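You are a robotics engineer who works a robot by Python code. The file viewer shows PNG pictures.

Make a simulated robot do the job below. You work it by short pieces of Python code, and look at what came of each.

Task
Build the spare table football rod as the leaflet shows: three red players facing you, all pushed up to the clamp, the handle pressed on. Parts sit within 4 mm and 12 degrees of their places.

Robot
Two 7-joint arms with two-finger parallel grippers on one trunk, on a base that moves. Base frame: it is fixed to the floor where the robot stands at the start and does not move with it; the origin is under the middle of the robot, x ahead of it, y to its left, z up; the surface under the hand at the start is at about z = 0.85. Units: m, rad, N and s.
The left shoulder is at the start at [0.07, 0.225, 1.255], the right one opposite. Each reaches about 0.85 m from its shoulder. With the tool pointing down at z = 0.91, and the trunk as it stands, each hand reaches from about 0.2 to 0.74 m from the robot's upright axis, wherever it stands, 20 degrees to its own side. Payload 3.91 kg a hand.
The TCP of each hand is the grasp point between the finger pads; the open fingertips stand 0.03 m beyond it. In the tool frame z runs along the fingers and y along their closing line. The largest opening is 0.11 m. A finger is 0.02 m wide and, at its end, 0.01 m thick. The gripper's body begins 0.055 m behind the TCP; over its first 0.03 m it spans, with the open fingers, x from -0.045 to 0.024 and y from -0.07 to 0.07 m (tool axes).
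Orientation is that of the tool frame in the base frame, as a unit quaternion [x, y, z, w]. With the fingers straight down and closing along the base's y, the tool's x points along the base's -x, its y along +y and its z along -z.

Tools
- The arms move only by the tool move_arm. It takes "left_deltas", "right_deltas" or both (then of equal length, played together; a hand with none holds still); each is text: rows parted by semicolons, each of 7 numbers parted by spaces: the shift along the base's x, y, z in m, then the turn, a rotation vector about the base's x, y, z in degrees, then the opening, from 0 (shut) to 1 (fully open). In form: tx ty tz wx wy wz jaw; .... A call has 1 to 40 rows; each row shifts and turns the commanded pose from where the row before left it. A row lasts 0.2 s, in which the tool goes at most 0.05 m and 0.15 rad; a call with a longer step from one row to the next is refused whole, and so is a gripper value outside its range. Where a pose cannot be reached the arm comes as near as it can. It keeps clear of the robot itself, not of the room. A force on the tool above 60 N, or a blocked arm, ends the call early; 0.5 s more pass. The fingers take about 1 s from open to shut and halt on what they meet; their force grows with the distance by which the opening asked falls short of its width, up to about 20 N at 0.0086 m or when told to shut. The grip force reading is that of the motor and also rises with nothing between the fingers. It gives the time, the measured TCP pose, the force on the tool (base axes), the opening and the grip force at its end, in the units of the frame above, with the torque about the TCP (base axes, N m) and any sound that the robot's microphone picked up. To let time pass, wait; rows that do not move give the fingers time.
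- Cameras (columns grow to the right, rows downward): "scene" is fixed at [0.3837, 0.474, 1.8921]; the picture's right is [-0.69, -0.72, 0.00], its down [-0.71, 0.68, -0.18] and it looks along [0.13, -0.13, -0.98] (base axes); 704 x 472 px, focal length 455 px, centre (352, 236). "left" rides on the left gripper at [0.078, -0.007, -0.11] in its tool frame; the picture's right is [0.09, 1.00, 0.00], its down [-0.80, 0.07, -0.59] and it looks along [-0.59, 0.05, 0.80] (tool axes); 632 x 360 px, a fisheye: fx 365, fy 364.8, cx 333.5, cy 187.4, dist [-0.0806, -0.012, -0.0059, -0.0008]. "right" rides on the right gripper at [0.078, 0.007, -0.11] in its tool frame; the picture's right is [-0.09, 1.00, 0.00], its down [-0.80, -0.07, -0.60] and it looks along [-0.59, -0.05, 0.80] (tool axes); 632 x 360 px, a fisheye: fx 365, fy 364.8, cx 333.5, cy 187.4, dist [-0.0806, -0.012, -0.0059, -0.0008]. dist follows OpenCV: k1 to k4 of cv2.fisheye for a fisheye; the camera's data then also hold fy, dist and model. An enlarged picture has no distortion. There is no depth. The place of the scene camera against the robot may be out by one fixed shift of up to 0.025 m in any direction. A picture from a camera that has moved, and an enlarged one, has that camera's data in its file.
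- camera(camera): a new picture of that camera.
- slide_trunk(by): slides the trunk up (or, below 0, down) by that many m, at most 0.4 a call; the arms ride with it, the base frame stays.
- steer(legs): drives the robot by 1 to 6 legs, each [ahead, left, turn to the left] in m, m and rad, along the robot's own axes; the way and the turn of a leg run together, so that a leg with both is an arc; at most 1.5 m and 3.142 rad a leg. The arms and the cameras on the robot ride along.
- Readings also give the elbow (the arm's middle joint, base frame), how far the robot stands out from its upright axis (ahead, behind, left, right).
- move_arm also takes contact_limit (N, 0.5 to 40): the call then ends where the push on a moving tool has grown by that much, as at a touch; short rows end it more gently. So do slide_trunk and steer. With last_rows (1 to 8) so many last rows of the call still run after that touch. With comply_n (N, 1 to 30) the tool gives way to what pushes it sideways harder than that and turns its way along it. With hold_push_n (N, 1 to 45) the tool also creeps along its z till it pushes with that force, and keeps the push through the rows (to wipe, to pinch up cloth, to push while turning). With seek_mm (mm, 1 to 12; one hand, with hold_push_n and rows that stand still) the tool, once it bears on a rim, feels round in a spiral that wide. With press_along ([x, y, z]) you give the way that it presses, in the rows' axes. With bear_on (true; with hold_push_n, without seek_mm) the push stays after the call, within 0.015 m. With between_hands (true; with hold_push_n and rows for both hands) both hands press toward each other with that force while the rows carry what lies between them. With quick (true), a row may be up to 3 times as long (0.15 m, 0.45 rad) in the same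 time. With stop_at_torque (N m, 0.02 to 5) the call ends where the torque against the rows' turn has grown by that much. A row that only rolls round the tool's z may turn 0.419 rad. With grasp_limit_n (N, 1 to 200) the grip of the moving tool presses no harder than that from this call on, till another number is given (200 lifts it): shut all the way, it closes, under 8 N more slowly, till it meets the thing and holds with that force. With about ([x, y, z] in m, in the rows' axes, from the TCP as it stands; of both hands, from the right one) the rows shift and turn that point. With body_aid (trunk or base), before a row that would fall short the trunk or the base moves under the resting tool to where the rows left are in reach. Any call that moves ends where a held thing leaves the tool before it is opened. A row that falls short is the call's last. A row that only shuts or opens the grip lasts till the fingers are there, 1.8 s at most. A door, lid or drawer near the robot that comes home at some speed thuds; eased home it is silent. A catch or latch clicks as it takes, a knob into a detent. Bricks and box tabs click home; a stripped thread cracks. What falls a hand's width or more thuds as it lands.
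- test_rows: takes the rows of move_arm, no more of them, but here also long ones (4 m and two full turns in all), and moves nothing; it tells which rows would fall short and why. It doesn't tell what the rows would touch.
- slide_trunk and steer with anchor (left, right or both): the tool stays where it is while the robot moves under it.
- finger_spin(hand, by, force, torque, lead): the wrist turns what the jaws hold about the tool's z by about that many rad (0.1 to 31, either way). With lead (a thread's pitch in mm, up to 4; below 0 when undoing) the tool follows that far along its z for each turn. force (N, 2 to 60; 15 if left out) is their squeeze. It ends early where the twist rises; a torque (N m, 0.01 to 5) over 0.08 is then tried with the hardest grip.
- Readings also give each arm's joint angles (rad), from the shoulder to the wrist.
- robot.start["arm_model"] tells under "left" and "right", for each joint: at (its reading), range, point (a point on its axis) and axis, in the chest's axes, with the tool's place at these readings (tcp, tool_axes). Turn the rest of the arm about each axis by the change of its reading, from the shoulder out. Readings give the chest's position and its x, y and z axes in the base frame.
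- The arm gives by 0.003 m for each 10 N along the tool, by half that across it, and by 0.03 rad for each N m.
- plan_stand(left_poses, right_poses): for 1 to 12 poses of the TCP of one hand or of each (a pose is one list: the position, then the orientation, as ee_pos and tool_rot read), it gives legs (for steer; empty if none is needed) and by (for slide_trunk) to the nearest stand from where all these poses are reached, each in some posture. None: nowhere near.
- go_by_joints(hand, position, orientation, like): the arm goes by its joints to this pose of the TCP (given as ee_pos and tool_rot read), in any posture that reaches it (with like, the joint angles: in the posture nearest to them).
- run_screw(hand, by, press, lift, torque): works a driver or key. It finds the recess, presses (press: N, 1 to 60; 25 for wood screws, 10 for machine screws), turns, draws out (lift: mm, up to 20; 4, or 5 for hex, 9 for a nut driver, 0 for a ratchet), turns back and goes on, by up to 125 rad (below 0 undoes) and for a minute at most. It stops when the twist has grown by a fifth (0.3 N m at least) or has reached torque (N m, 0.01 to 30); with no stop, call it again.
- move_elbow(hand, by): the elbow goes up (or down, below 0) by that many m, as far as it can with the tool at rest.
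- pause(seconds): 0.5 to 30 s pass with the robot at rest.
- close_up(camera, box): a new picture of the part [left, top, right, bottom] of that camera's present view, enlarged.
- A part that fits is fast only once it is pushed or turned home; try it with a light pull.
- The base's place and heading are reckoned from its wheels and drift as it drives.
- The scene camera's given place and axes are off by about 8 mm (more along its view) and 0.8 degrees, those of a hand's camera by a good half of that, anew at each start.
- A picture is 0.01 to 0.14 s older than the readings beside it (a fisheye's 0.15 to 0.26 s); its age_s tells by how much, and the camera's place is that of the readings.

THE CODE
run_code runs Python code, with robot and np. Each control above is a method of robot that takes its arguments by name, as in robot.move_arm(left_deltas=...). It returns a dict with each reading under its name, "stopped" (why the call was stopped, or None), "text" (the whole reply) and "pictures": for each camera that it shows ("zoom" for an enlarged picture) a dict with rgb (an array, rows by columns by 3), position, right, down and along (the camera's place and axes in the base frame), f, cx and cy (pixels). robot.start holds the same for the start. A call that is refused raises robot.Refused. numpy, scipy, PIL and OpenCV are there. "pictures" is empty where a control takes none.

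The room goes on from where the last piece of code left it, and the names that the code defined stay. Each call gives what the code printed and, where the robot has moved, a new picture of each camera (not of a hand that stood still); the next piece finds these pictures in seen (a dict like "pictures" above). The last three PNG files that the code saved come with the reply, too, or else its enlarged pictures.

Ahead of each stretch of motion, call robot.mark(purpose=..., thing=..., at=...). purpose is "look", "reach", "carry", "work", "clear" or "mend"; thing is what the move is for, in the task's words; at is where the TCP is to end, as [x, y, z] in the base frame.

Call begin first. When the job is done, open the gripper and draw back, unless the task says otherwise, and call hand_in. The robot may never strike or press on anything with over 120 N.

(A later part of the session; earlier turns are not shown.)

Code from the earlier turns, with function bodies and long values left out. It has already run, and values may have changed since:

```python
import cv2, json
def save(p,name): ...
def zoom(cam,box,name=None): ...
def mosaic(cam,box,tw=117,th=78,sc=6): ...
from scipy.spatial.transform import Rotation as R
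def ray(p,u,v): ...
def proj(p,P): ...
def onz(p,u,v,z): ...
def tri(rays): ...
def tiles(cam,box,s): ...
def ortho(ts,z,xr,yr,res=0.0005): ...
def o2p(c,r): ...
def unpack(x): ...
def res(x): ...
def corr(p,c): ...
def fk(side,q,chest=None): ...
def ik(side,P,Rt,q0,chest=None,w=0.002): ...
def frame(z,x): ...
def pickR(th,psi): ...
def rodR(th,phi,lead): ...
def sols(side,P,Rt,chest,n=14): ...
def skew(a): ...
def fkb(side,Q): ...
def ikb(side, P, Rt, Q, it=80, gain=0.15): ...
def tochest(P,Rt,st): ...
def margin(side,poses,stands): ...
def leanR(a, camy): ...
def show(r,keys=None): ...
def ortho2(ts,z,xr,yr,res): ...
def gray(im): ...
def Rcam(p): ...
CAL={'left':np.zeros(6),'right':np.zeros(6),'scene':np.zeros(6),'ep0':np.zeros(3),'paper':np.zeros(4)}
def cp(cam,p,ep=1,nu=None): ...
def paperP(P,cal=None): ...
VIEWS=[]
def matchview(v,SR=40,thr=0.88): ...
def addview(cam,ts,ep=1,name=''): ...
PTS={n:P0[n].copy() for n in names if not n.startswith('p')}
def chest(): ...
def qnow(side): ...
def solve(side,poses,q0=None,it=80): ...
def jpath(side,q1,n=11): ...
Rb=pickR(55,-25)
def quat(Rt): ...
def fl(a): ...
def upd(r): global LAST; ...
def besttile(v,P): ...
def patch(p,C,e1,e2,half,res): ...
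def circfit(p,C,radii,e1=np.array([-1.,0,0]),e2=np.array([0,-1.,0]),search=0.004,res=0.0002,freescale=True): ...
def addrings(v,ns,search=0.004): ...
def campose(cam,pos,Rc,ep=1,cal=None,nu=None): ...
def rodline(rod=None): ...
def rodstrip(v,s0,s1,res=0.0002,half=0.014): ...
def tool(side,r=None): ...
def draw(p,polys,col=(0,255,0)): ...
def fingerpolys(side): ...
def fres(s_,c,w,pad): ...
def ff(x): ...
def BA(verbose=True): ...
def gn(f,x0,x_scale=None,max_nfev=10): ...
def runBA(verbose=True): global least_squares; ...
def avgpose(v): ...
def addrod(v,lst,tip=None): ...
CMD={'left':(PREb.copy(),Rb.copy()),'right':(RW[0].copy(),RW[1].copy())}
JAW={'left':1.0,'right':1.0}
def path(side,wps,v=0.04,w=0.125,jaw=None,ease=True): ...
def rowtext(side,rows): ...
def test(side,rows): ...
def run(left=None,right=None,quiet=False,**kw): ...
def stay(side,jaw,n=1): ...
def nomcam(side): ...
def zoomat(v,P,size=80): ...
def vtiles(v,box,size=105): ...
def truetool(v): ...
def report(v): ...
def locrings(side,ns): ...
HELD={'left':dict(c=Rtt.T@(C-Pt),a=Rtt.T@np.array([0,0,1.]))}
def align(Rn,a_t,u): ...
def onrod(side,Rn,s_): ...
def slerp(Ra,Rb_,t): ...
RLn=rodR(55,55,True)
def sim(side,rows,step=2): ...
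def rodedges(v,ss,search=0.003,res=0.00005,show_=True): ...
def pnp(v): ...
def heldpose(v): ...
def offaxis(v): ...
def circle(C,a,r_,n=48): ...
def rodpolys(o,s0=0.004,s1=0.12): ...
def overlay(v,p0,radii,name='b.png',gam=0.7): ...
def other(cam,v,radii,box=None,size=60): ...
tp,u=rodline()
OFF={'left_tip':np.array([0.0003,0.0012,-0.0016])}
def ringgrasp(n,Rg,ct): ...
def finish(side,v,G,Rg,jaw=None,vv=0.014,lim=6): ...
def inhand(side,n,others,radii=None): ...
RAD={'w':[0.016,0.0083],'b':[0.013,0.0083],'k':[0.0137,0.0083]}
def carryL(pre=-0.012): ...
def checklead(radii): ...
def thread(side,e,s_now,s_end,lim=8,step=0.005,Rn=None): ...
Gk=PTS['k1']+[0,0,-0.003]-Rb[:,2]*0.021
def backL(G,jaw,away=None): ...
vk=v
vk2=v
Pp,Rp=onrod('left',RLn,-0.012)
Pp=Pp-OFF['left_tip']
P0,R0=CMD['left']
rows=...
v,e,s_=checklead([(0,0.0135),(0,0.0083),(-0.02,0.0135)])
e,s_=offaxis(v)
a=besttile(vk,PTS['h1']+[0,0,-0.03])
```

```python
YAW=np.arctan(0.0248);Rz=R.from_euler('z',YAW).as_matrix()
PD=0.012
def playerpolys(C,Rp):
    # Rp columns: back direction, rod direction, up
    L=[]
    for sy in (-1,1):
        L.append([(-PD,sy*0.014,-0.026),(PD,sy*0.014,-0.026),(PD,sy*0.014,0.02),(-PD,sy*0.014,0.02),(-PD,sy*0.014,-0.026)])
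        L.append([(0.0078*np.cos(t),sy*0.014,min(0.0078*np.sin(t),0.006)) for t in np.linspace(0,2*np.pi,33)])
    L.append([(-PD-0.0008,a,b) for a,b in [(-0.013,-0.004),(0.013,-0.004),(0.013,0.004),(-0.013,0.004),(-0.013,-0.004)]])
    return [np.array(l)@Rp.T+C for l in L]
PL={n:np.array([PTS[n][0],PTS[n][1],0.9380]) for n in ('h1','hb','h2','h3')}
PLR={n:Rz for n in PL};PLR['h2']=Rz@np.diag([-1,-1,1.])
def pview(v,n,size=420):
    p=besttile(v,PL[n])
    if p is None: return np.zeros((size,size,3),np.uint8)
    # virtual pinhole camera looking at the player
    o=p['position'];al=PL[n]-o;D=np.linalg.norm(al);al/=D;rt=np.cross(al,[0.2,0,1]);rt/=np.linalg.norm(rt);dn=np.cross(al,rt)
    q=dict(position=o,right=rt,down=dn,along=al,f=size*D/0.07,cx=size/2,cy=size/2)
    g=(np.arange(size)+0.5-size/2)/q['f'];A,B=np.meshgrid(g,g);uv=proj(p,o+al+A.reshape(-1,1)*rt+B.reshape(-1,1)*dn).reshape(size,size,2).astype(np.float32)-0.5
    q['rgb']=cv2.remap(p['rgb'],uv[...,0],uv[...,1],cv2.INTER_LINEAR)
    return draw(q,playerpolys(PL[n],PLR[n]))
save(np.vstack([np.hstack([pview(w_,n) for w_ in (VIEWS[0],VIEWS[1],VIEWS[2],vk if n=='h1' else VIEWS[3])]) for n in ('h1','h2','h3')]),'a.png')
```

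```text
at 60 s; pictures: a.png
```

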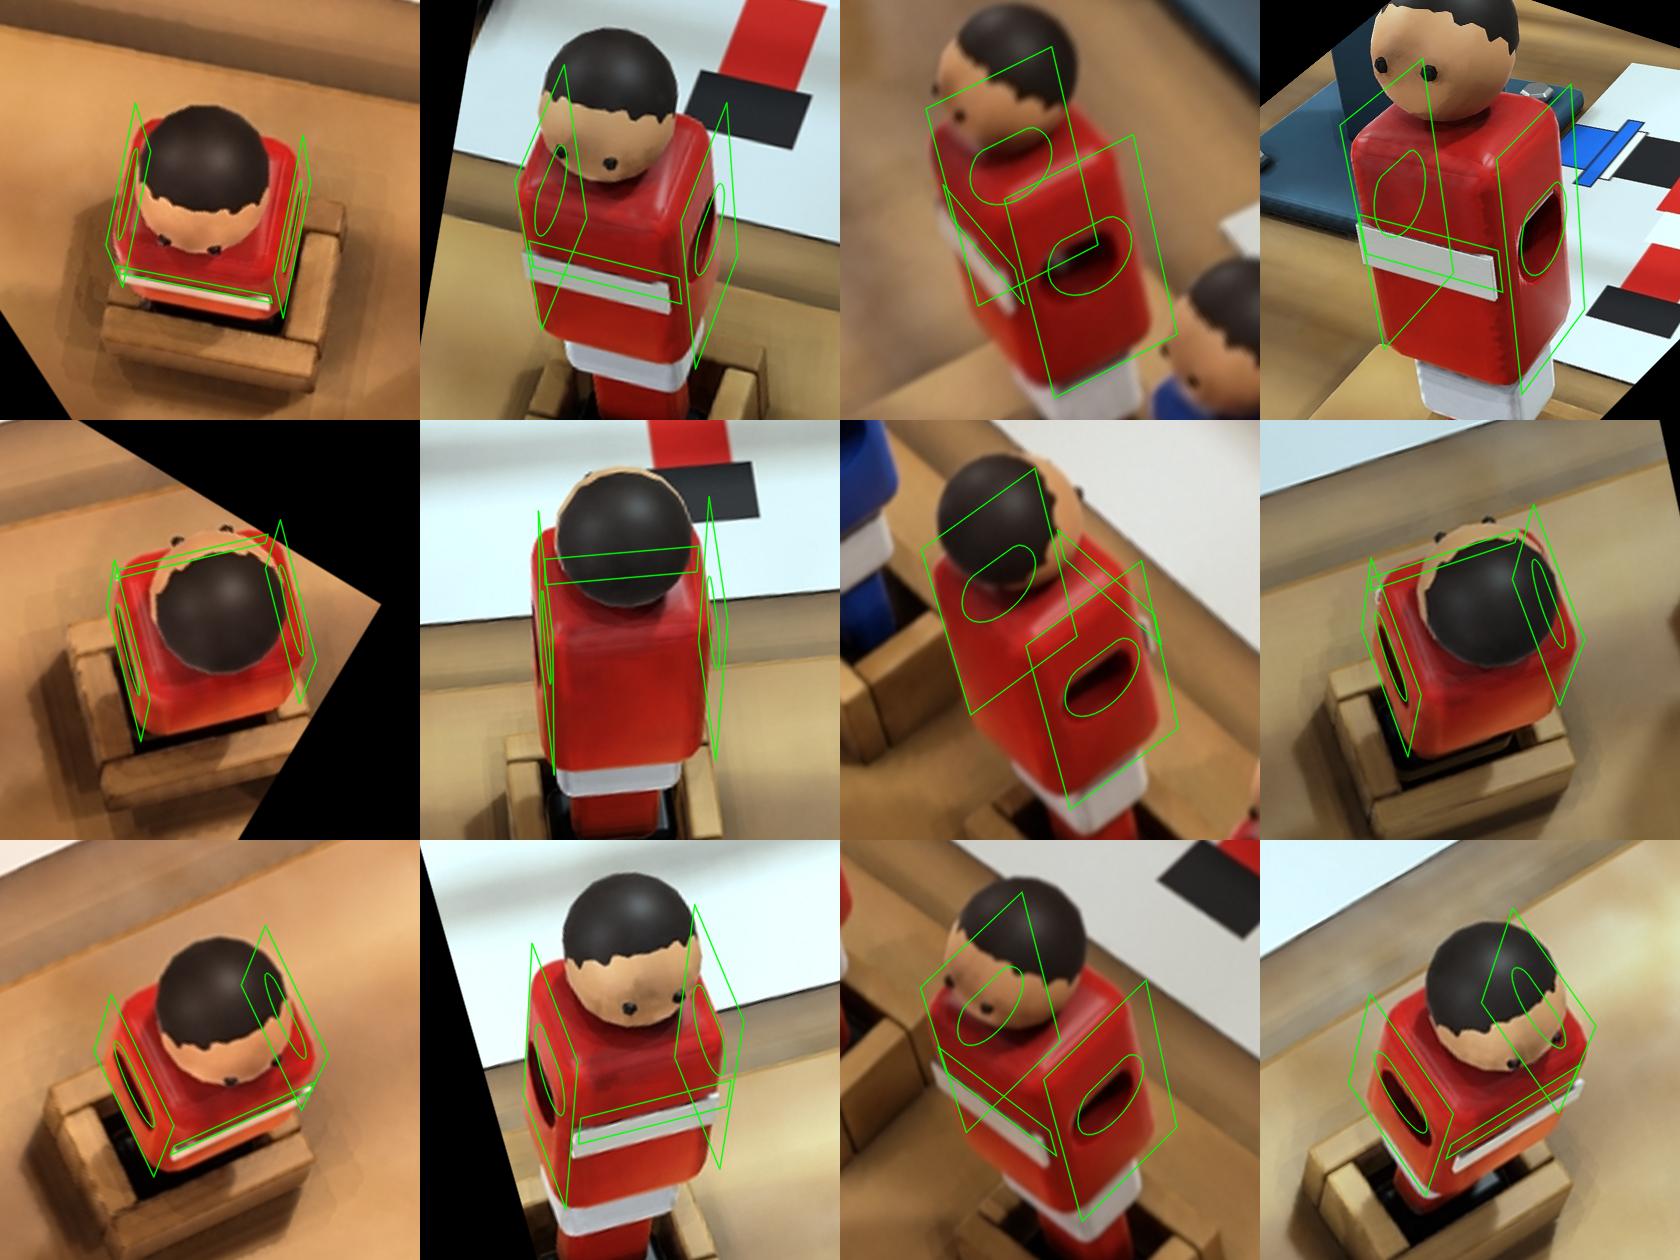

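```python
for n in PL: PL[n]+=[-0.0005,0.0009,-0.0003]
PD=0.0128
RPp=Rz@leanR(0,1);RPm=Rz@leanR(0,-1)
P0,R0=CMD['left']
robot.mark(purpose='clear',thing='first black bumper',at=fl(P0-R0[:,2]*0.045))
r=run(left=stay('left',0.47),quiet=True)
Gp=PL['h3']+[0,0,0.005]
A=P0-R0[:,2]*0.02+np.array([-0.018,0,0.026])
rows=path('left',[(A,R0,0.47),(np.array([0.57,0.24,1.05]),slerp(R0,RPp,0.6),0.5),(Gp+[0,0,0.085],RPp,0.5),(Gp+[0,0,0.04],RPp,0.5)],v=0.042,w=0.13)
test('left',rows);sim('left',rows)
# later path check
qs=qnow('left')
Q,e_,m_,_=solve('left',[(np.array([0.6647-0.0248*(y-0.056),y,0.9875]),RPp) for y in (0.02,0.1,0.2,0.3,0.4,0.5,0.57)]);print(Q.round(2),m_.round(2))
```

```text
left read-target mm [ 2.1 -1.1 -0.2] deg [-0.05  0.24 -0.22]
{"left joints allow a turn about the tool's z of": [3.84, -3.665]}
11 rows: every row is in reach
0 [0.644 0.115 1.011] lowest [0.637 0.106 0.969] [ 0.45  0.72 -0.77  1.7  -0.63 -0.39  0.01] 0.000 elbow [0.31 0.46 1.19] wrist [0.55 0.22 1.14]
2 [0.609 0.146 1.042] lowest [0.598 0.141 1.   ] [ 0.48  0.84 -0.73  1.88 -0.87 -0.48  0.28] 0.000 elbow [0.31 0.49 1.22] wrist [0.53 0.24 1.19]
4 [0.585 0.205 1.049] lowest [0.567 0.205 1.009] [ 0.64  0.94 -0.79  1.92 -1.17 -0.45  0.56] 0.000 elbow [0.32 0.51 1.25] wrist [0.53 0.27 1.22]
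6 [0.555 0.27  1.048] lowest [0.531 0.275 1.012] [ 0.85  1.08 -1.01  1.93 -1.34 -0.33  0.74] 0.000 elbow [0.32 0.53 1.3 ] wrist [0.52 0.3  1.23]
8 [0.525 0.332 1.032] lowest [0.495 0.34  1.001] [ 1.05  1.16 -1.28  1.9  -1.41 -0.25  0.79] 0.000 elbow [0.32 0.54 1.33] wrist [0.52 0.34 1.22]
10 [0.523 0.334 0.983] lowest [0.494 0.323 0.953] [ 1.13  1.11 -1.52  1.8  -1.27 -0.27  0.76] 0.000 elbow [0.34 0.53 1.33] wrist [0.52 0.33 1.17]
[[ 1.48 -0.16 -2.13  0.69 -1.13  0.34  1.06]
 [ 1.52  0.14 -2.07  1.01 -1.11  0.22  1.05]
 [ 1.54  0.42 -2.05  1.2  -1.09  0.15  0.93]
 [ 1.54  0.66 -2.03  1.26 -1.1   0.12  0.75]
 [ 1.51  0.83 -2.    1.19 -1.11  0.14  0.51]
 [ 1.48  0.92 -1.99  1.   -1.11  0.21  0.25]
 [ 1.44  0.9  -2.03  0.75 -1.11  0.34  0.06]] [0.25 0.36 0.37 0.37 0.36 0.35 0.36]
at 61 s; pictures: scene, left
```

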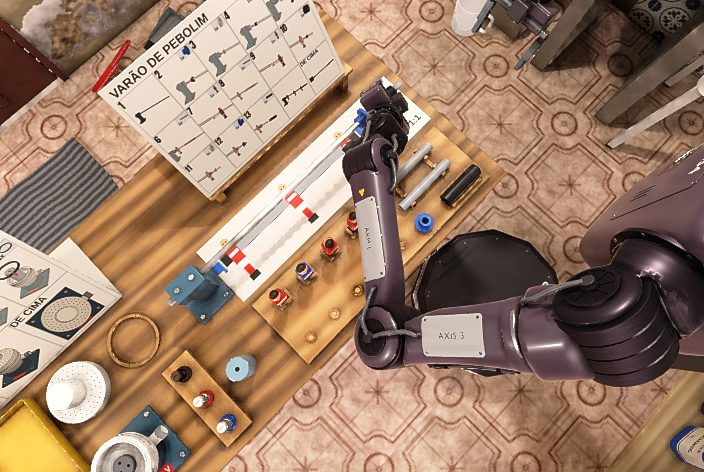

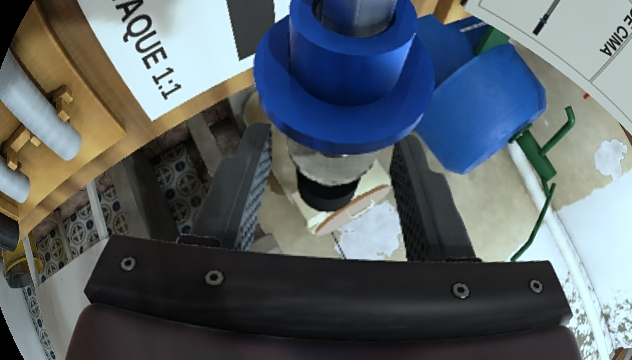

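```python
robot.mark(purpose='reach',thing='first red player',at=fl(Gp))
r=run(left=rows)
def locgen(side,rings_=(),box=[60,0,600,240],SR=20):
    v=nomcam(side);vtiles(v,box,105)
    if rings_:
        for n in rings_:
            dist=np.linalg.norm(PTS[n]-v['pos']);zoomat(v,PTS[n],int(np.clip(365*0.055/dist,60,140)))
        save(addrings(v,rings_,0.005),'a.png')
    matchview(v,SR);pnp(v);matchview(v,10);print('cost',pnp(v));report(v);return v
v=locgen('left')
```

```text
left read-target mm [ 1.7 -1.2 -0.9] deg [ 0.08  0.41 -0.29]
t=63.6 stopped=None
left [0.525  0.3329 0.9818] [ 0.7    0.714 -0.002 -0.003] F [0.0, -0.1, -0.8] T [-0.02, 0.03, 0.02] gap 0.0551 0.1 q [1.042, 1.094, -1.407, 1.799, -1.314, -0.297, 0.754]
{"left joints allow a turn about the tool's z of": [3.84, -2.269]}
cost 6.0059798476656185
true-cmd mm [ 1.7 -0.3 -2.3] deg [-0.06  0.43 -0.27] true-read [ 0.   0.9 -1.4] n 19 0
at 64 s; pictures: scene, left, 363_zoom.png, 364_zoom.png, 365_zoom.png
```

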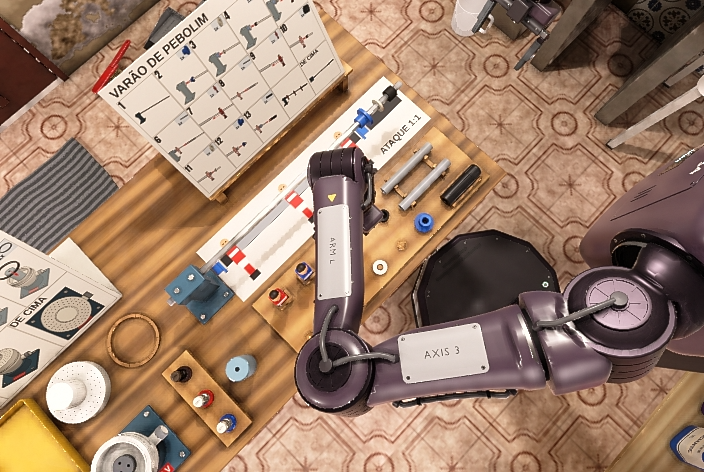

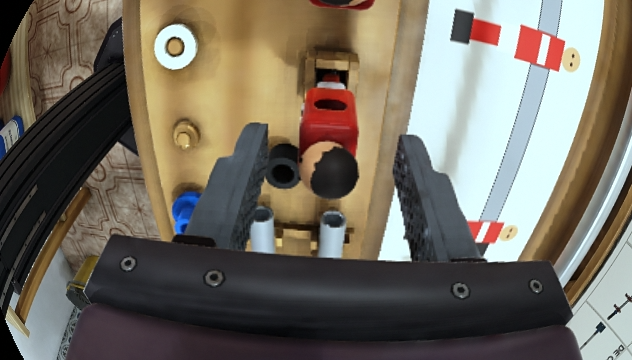

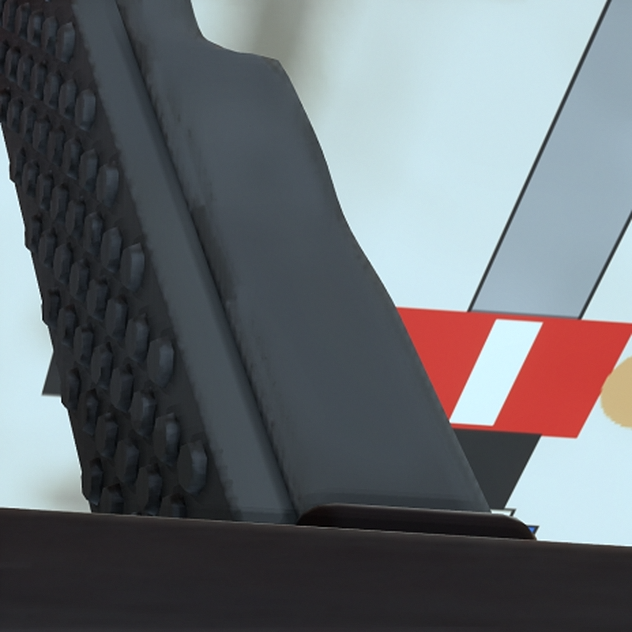

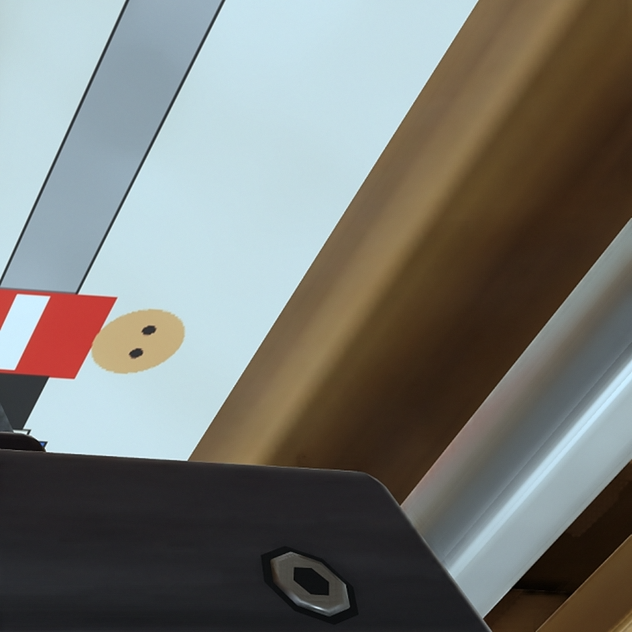

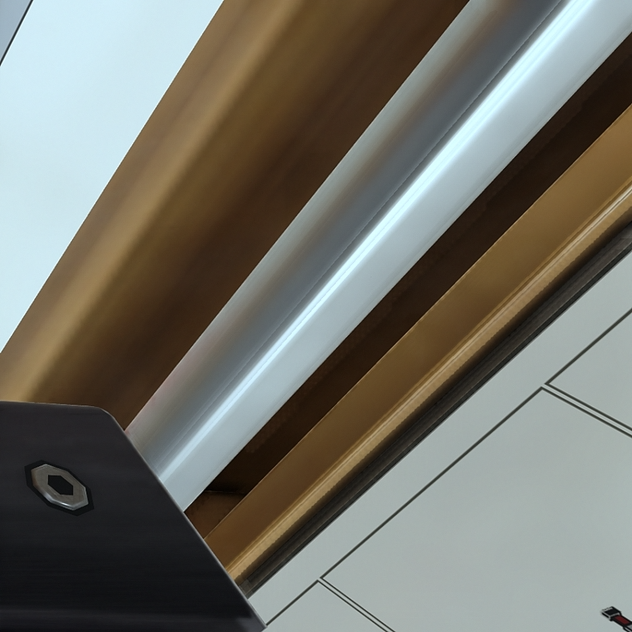

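```python
zoomat(v,PTS['w2'],70);addrings(v,['w2']);pnp(v);report(v);VIEWS.append(v);vp3=v
pz=zoomat(v,PL['h3']+[0,0.008,0.005],130);p=cp('left',pz,1,v['nu'])
save(np.hstack([p['rgb'],draw(p,playerpolys(PL['h3'],PLR['h3']))]),'a.png')
vv=dict(v);vv['tiles']=list(v['tiles']);vtiles(vv,[540,0,632,240],90)
st=[rodstrip(vv,a,a+0.02,res=0.0001,half=0.012)[0] for a in (0.2,0.25,0.3,0.35)];save(np.hstack(st),'b.png')
print(np.cross(u,tp-p['position'])/np.linalg.norm(np.cross(u,tp-p['position'])))
```

```text
left t64 w2 [-0.1  0.2  0. ] 0.994
true-cmd mm [ 1.7 -0.4 -2.3] deg [-0.05  0.44 -0.25] true-read [ 0.   0.9 -1.4] n 19 1
[-0.6065 -0.015  -0.7949]
at 64 s; pictures: a.png, b.png
```

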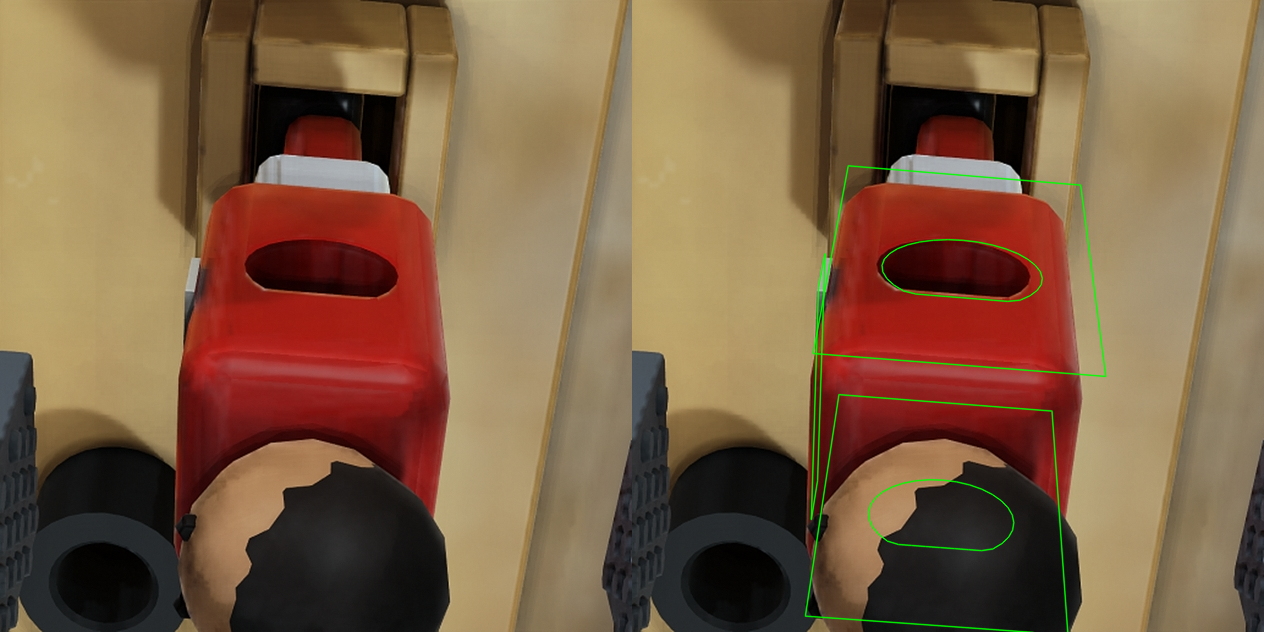

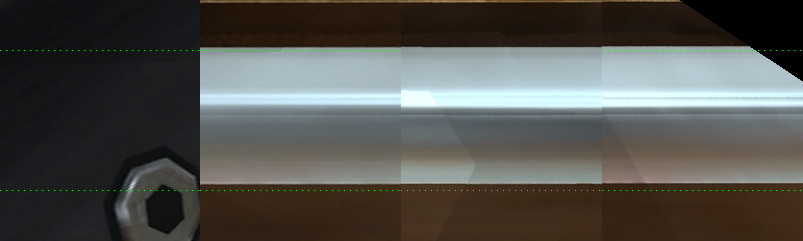

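```python
PL['h3']+=[-0.0008,0,0];PD=0.012
def playerpolys(C,Rp):
    L=[]
    for sy in (-1,1):
        L.append([(-PD,sy*0.014,-0.026),(PD,sy*0.014,-0.026),(PD,sy*0.014,0.02),(-PD,sy*0.014,0.02),(-PD,sy*0.014,-0.026)])
        L.append([(0.0074*np.cos(t),sy*0.014,min(0.0074*np.sin(t),0.0057)) for t in np.linspace(0,2*np.pi,33)])
    L.append([(-PD-0.0015,a,b) for a,b in [(-0.0125,-0.004),(0.0125,-0.004),(0.0125,0.004),(-0.0125,0.004),(-0.0125,-0.004)]])
    return [np.array(l)@Rp.T+C for l in L]
Gp=PL['h3']+[0,0,0.005]
Pt,Rtt=truetool(v);Rg=CMD['left'][1]@Rtt.T@RPp
r=finish('left',v,Gp,Rg,jaw=0.42,vv=0.02)
def inhandP(n):
    v=locgen('left');Pt,Rtt=truetool(v)
    pz=zoomat(v,PL[n]+Rtt[:,0]*0.01+[0,0,0.003],120);p=cp('left',pz,1,v['nu'])
    save(np.hstack([p['rgb'],draw(p,playerpolys(PL[n],PLR[n]))]),'a.png')
    print('centre in tool',Rtt.T@(PL[n]-Pt));return v,p
v,p=inhandP('h3')
```

```text
left read-target mm [ 2.4 -0.8 -0.7] deg [-0.13  0.19  0.02]
{"left joints allow a turn about the tool's z of": [3.84, -2.269]}
F [0.8, 0.8, 0.1] None
left read-target mm [ 2.7 -1.2 -0.4] deg [-0.05  0.27  0.03]
t=66.8 stopped=None
left [0.5236 0.3333 0.9446] [0.697 0.718 0.001 0.001] F [0.4, 0.3, 0.1] T [0.0, 0.01, 0.02] gap 0.0247 19.9 q [0.974, 1.066, -1.435, 1.74, -1.213, -0.342, 0.709]
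{"left joints allow a turn about the tool's z of": [3.84, -2.269]}
mean force [0.01, -0.27, 0.11]
cost 5.577968858479226
true-cmd mm [ 2.  -1.1 -1.1] deg [-0.01  0.27  0.04] true-read [-0.8  0.1 -0.7] n 18 0
centre in tool [ 0.0007 -0.0003  0.0062]
at 67 s; pictures: scene, left, a.png
```

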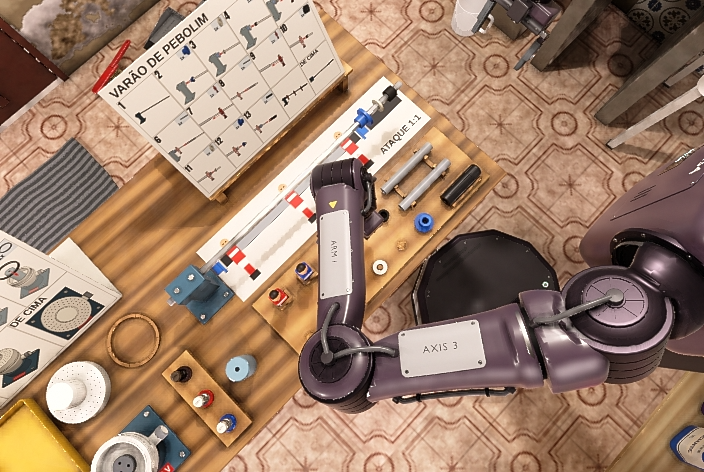

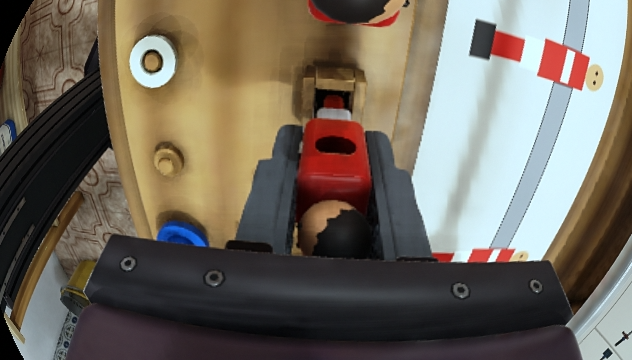

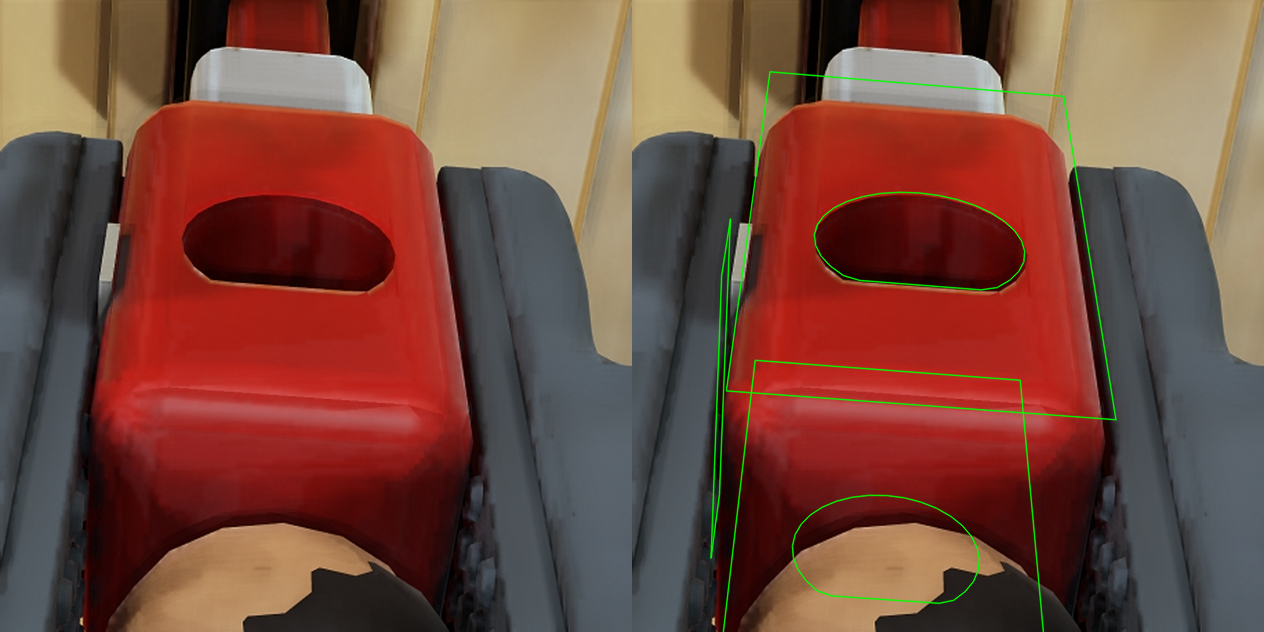

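```python
Pt,Rtt=truetool(v)
HELD['left']=dict(c=Rtt.T@(PL['h3']+u*0.014-Pt),a=Rtt.T@u,Rp=Rtt.T@Rz);print(HELD['left'])
def playerpose(s_,dz=0.0):
    h=HELD['left'];Rt=Rz@h['Rp'].T;tp,u=rodline();return tp+u*s_-Rt@h['c']+[0,0,dz],Rt
Rerr=Rtt@CMD['left'][1].T
Pp,Rp=playerpose(-0.012,0.0008);Pp=Pp-np.array([0.0015,-0.001,-0.0018]);Rp=Rerr.T@Rp
P0,R0=CMD['left']
rows=path('left',[(P0+[0,0,0.042],R0),(np.array([0.555,0.25,1.005]),Rp),(np.array([0.60,0.075,1.0]),Rp),(np.array([0.635,0.026,0.995]),Rp),(Pp,Rp)],v=0.04)
test('left',rows);sim('left',rows,1)
```

```text
{'c': array([ 0.0147, -0.0002,  0.0062]), 'a': array([1.    , 0.0051, 0.0006]), 'Rp': array([[-0.0051,  1.    ,  0.0006],
       [ 1.    ,  0.0051,  0.003 ],
       [ 0.003 ,  0.0006, -1.    ]])}
12 rows: every row is in reach
0 [0.521 0.334 0.964] lowest [0.491 0.324 0.933] [ 1.04  1.09 -1.47  1.77 -1.23 -0.31  0.73] 0.000 elbow [0.33 0.53 1.32] wrist [0.52 0.33 1.15]
1 [0.525 0.325 0.995] lowest [0.496 0.314 0.965] [ 1.16  1.09 -1.52  1.83 -1.3  -0.27  0.81] 0.000 elbow [0.34 0.53 1.34] wrist [0.52 0.32 1.18]
2 [0.54  0.291 1.002] lowest [0.51  0.28  0.972] [ 1.26  0.98 -1.6   1.79 -1.31 -0.24  0.9 ] 0.000 elbow [0.37 0.51 1.34] wrist [0.54 0.29 1.19]
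3 [0.553 0.256 1.005] lowest [0.523 0.245 0.975] [ 1.35  0.86 -1.7   1.74 -1.29 -0.2   0.98] 0.000 elbow [0.4  0.48 1.35] wrist [0.55 0.26 1.19]
4 [0.563 0.22  1.005] lowest [0.534 0.209 0.975] [ 1.42  0.74 -1.78  1.69 -1.26 -0.16  1.05] 0.000 elbow [0.42 0.45 1.36] wrist [0.56 0.22 1.19]
5 [0.571 0.184 1.004] lowest [0.542 0.173 0.974] [ 1.47  0.61 -1.85  1.63 -1.23 -0.11  1.12] 0.000 elbow [0.44 0.42 1.36] wrist [0.57 0.18 1.19]
6 [0.579 0.147 1.003] lowest [0.549 0.136 0.973] [ 1.5   0.48 -1.9   1.55 -1.2  -0.06  1.18] 0.000 elbow [0.46 0.39 1.37] wrist [0.58 0.15 1.19]
7 [0.588 0.111 1.002] lowest [0.558 0.1   0.971] [ 1.52  0.35 -1.94  1.45 -1.18 -0.01  1.22] 0.000 elbow [0.47 0.35 1.37] wrist [0.59 0.11 1.19]
8 [0.6   0.076 1.   ] lowest [0.57  0.065 0.97 ] [ 1.53  0.22 -1.97  1.32 -1.16  0.05  1.24] 0.000 elbow [0.48 0.31 1.38] wrist [0.6  0.08 1.19]
9 [0.616 0.042 0.998] lowest [0.586 0.031 0.968] [ 1.53  0.08 -2.    1.14 -1.15  0.12  1.22] 0.000 elbow [0.48 0.27 1.37] wrist [0.61 0.04 1.19]
10 [0.646 0.026 0.994] lowest [0.617 0.015 0.963] [ 1.5  -0.05 -2.05  0.9  -1.14  0.23  1.13] 0.000 elbow [0.47 0.23 1.37] wrist [0.64 0.03 1.18]
11 [0.664 0.03  0.991] lowest [0.635 0.019 0.961] [ 1.49 -0.1  -2.09  0.77 -1.14  0.29  1.07] 0.000 elbow [0.47 0.22 1.36] wrist [0.66 0.03 1.18]
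at 67 s; pictures: scene
```

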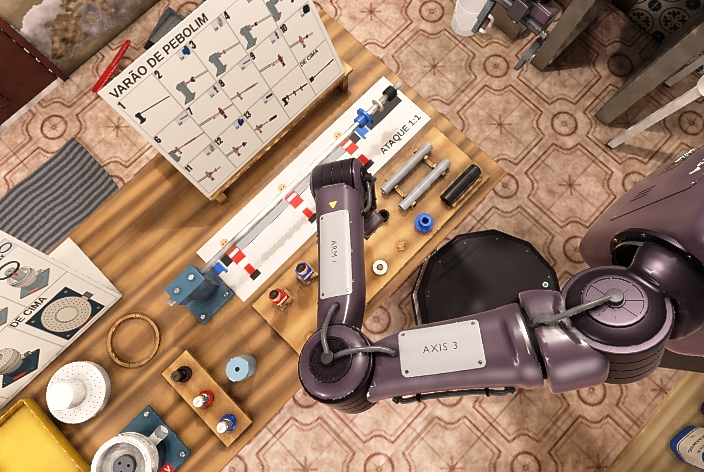

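```python
def pathfrom(side,start,wps,jaw=None,**kw):
    old=CMD[side],JAW[side];CMD[side]=(np.array(start[0]),start[1]);JAW[side]=start[2]
    try: return path(side,wps,**kw)
    finally: CMD[side],JAW[side]=old
lift=[(P0+[0,0,0.015],R0,0.0),(P0+[0,0,0.043],R0,0.0)]
rows=lift+pathfrom('left',lift[-1],[(np.array([0.535,0.305,1.003]),Rp),(np.array([0.60,0.075,1.0]),Rp),(np.array([0.635,0.026,0.995]),Rp),(Pp,Rp)],v=0.038)
robot.mark(purpose='carry',thing='first red player',at=fl(playerpose(0.528)[0]))
r=run(left=rows)
def checkplayer(ss=(0.008,0.014)):
    v=locgen('left');tp,u=rodline();e,s_=offaxis(v)
    pz=zoomat(v,tp-u*0.005,110)
    im=rodedges(v,ss);print(pnp(v));report(v);e,s_=offaxis(v)
    p=cp('left',pz,1,v['nu']);Pt,Rtt=truetool(v);h=HELD['left'];C=Pt+Rtt@(h['c']-h['a']*0.014);raw=p['rgb'].copy()
    p['rgb']=draw(p,rodpolys(p['position']),(0,0,255));save(np.hstack([raw,draw(p,playerpolys(C,Rtt@h['Rp']))]),'a.png')
    print('roll deg',R.from_matrix(Rtt@h['Rp']@Rz.T).as_rotvec(degrees=True))
    vr=nomcam('right');vtiles(vr,[175,80,480,230],90);matchview(vr,20);pnp(vr);matchview(vr,10);pnp(vr);report(vr)
    p=cp('right',zoomat(vr,C-u*0.014,70),1,vr['nu']);raw=p['rgb'].copy()
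    save(np.hstack([raw,draw(p,playerpolys(C,Rtt@h['Rp']))]),'b.png')
    return v,e,s_,p
v,e,s_,pr=checkplayer()
```

```text
left read-target mm [ 1.2  1.2 -1.7] deg [-0.21  0.27  0.02]
t=70.5 stopped=None
left [0.6654 0.031  0.9895] [0.697 0.718 0.    0.002] F [0.5, -0.2, -1.1] T [0.0, 0.01, 0.04] gap 0.0247 20.1 q [1.393, -0.075, -1.826, 0.688, -1.271, 0.063, 0.916]
{"left joints allow a turn about the tool's z of": [4.363, -2.443]}
cost 1.6700289618841044
true-cmd mm [ 1.6  0.2 -4.2] deg [-0.15  0.21  0.1 ] true-read [ 0.4 -1.  -2.5] n 7 0
front face s=-10.9 mm, off axis [ 0.16  0.   -1.6 ] tilt deg [-0.14 -0.    0.06]
s 0.008 mid 0.55 width 14.50 (exp 14.03)
s 0.014 mid 0.27 width 14.05 (exp 14.03)
6.809746820754931
true-cmd mm [ 1.9  0.2 -4.2] deg [-0.15  0.31  0.08] true-read [ 0.7 -1.  -2.5] n 7 0
front face s=-10.8 mm, off axis [ 0.45  0.01 -1.62] tilt deg [-0.14 -0.    0.04]
roll deg [-0.1419  0.0474  0.0422]
true-cmd mm [-0.3 -1.3 -1.2] deg [ 0.34 -0.23 -0.04] true-read [ 0.1 -1.6 -1.9] n 32 0
at 70 s; pictures: scene, left, a.png, b.png
```

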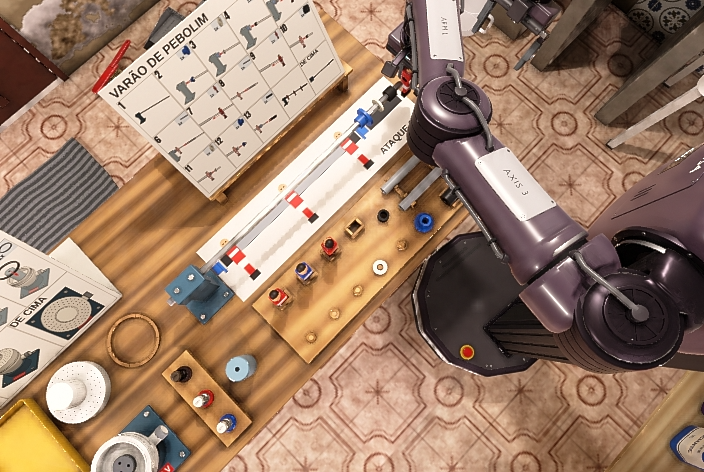

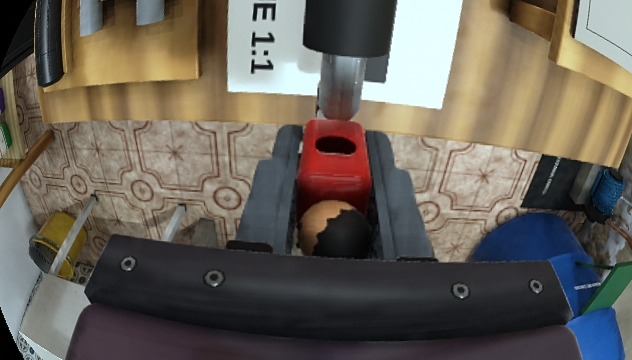

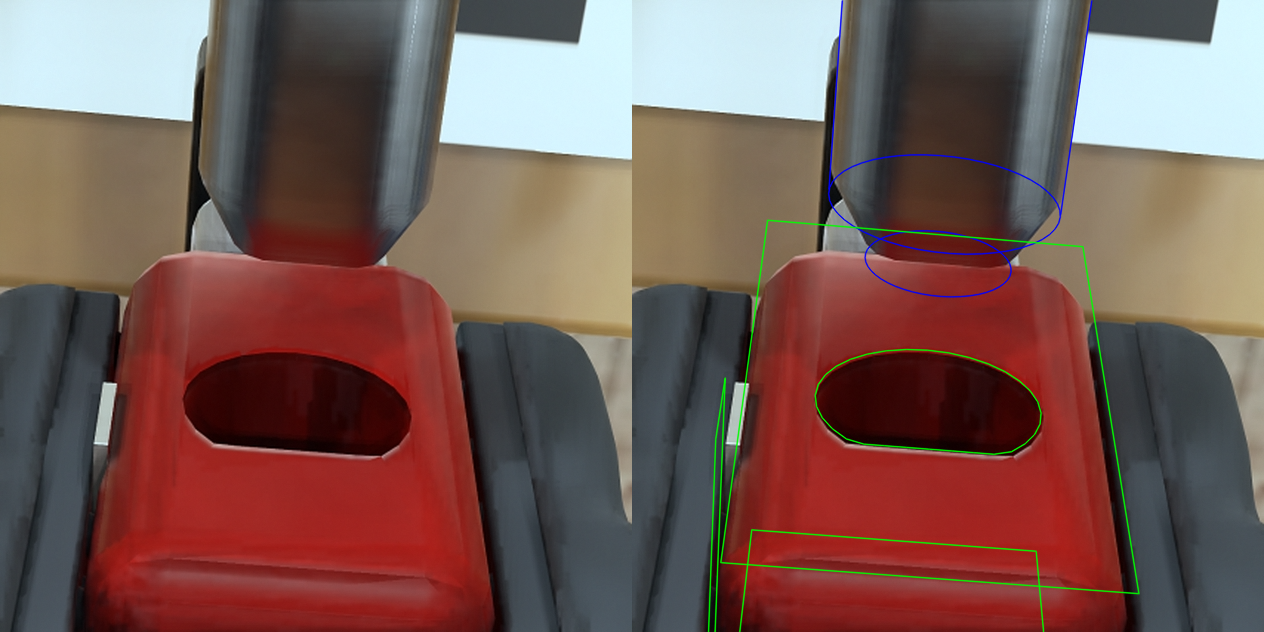

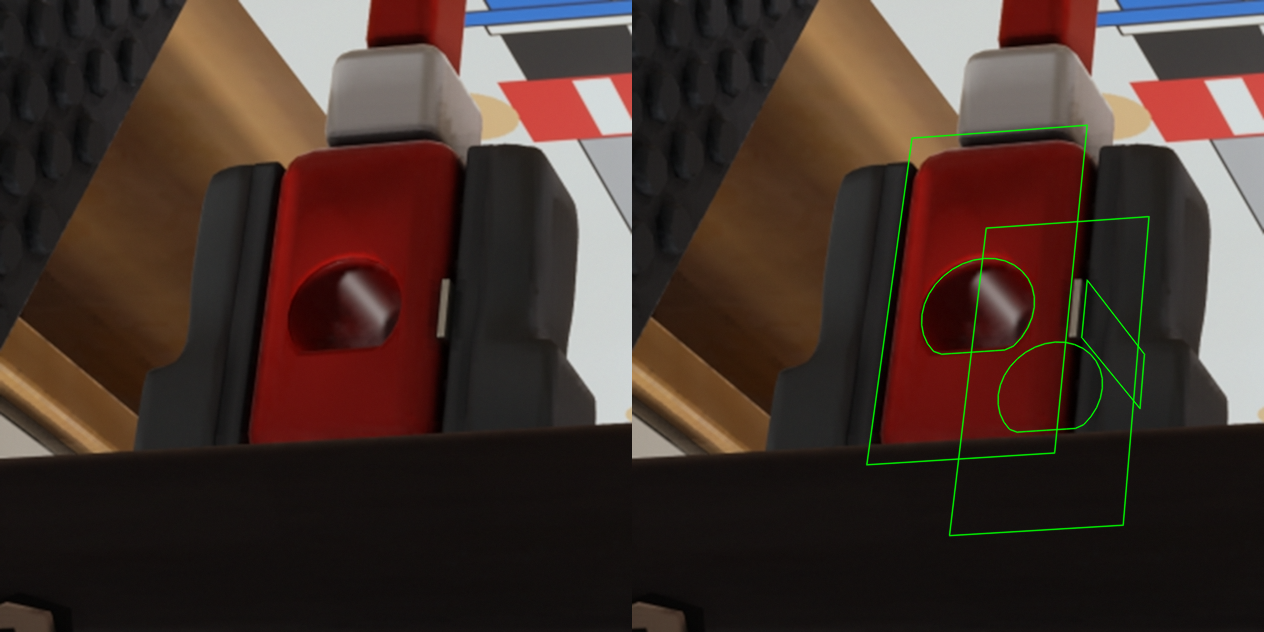

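```python
robot.mark(purpose='work',thing='first red player',at=fl(playerpose(0.528)[0]))
r=thread('left',e-np.array([0,0,0.0005]),s_,0.03,lim=8)
```

```text
left read-target mm [ 0.8  0.1 -2.1] deg [-0.13  0.19  0.02]
t=72.8 stopped=None
left [0.6635 0.0707 0.9912] [0.697 0.718 0.001 0.002] F [3.3, -1.0, -5.4] T [-0.02, -0.02, 0.01] gap 0.0247 20.4 q [1.403, 0.098, -1.791, 0.901, -1.272, 0.007, 0.941]
{"left joints allow a turn about the tool's z of": [4.363, -2.269]}
at 73 s; pictures: scene, left
```

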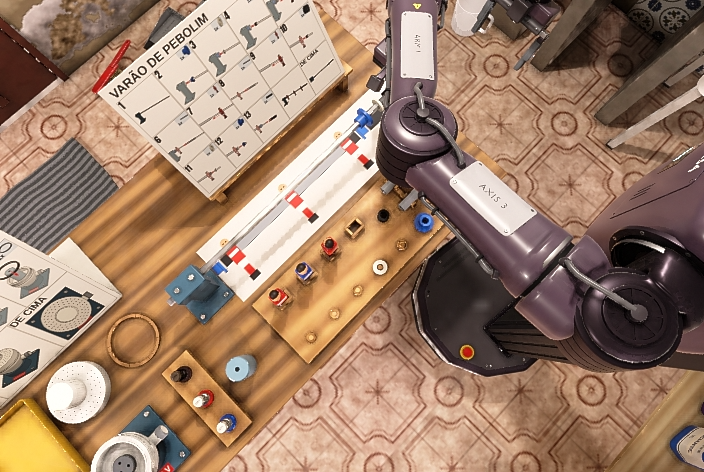

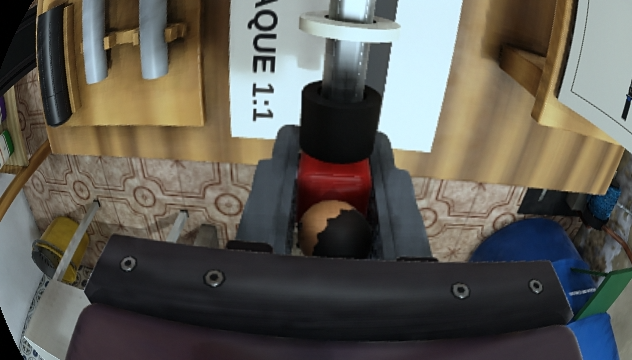

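```python
def slide(side,dist,vv=0.02,adj=(0,0,0),comply=4):
    tp,u=rodline();P0,R0=CMD[side]
    rows=path(side,[(P0+u*dist,R0)],v=vv);rows=[(p+np.array(adj),r_,j) for p,r_,j in rows]
    t=robot.test_rows(**{side+'_deltas':rowtext(side,rows)})['text'];print(len(rows),t)
    if 'every row' in t: return run(**{side:rows},comply_n=comply)
r=slide('left',0.48,adj=(0.0005,0,-0.0009))
print(r['text'][:300])
```

```text
26 every row is in reach
left read-target mm [-0.8 -0.6 -1.7] deg [-0.21  0.27  0.02]
t=78.4 stopped=None
left [0.6505 0.5499 0.9907] [0.697 0.718 0.    0.002] F [3.9, -1.0, -5.9] T [-0.02, -0.04, -0.02] gap 0.0247 20.0 q [1.4, 0.974, -1.833, 0.881, -1.182, 0.178, 0.075]
{"left joints allow a turn about the tool's z of": [3.316, -3.142]}
clock: 78.4
left_ee_pos: [0.6505, 0.5499, 0.9907]
left_tool_rot: [0.697, 0.718, 0.0, 0.002]
left_wrist_force: [3.9, -1.0, -5.9]
left_torque: [-0.02, -0.04, -0.02]
left_finger_gap: 0.0247
left_grip_force: 20.0
left_joint angles: [1.4, 0.974, -1.833, 0.881, -1.182, 0.178, 0.075]
left_elbow: [0.3764, 0
at 78 s; pictures: scene, left
```

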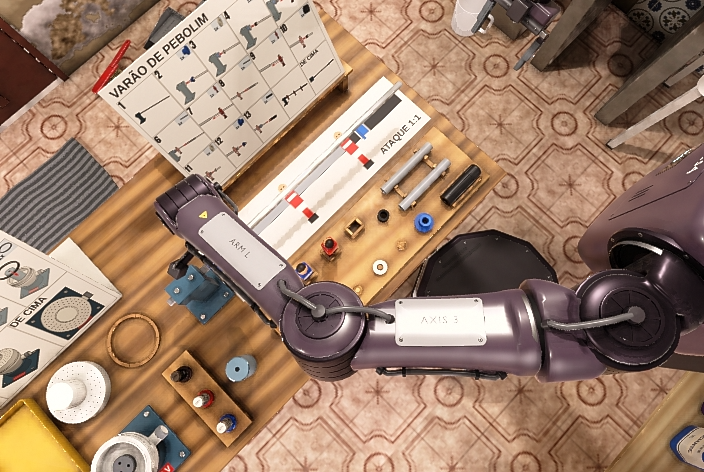

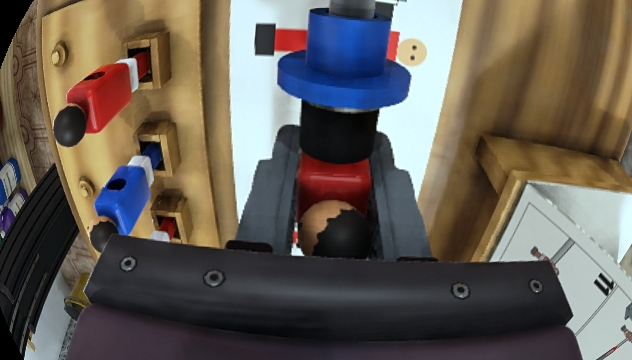

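```python
def pushhome(side,maxd,lim=6,adj=(0,0,0),step=0.003):
    tp,u=rodline();P0,R0=CMD[side];n=int(np.ceil(maxd/step))
    rows=[(P0+u*step*i+np.array(adj)*min(1,i/2),R0,JAW[side]) for i in range(1,n+1)]
    r=run(**{side:rows},contact_limit=lim);return r
r=pushhome('left',0.027,6,adj=(0.0005,0,-0.0008))
v=locgen('left');offaxis(v)
save(zoom('left',[270,0,430,160]),'a.png')
```

```text
left read-target mm [ 1.  -6.7  1.6] deg [0. 0. 0.]
t=80.7 stopped=stopped in row 9 (left hand): the force on the tool changed by as much as was asked; the commanded pose now lies on the row's line, as far along as the tool got
left [0.6513 0.5702 0.9915] [0.697 0.718 0.    0.002] F [0.1, -3.1, -2.7] T [-0.06, -0.02, 0.0] gap 0.0247 20.0 q [1.393, 0.953, -1.845, 0.796, -1.182, 0.213, 0.017]
{"left joints allow a turn about the tool's z of": [3.316, -3.316]}
cost 0.726524269613167
true-cmd mm [ 0.8  0.4 -1.4] deg [ 0.07 -0.07  0.02] true-read [ 0.8  0.4 -1.4] n 5 0
front face s=529.9 mm, off axis [-0.09 -0.    1.53] tilt deg [-0.13 -0.    0.01]
at 81 s; pictures: scene, left, a.png
```

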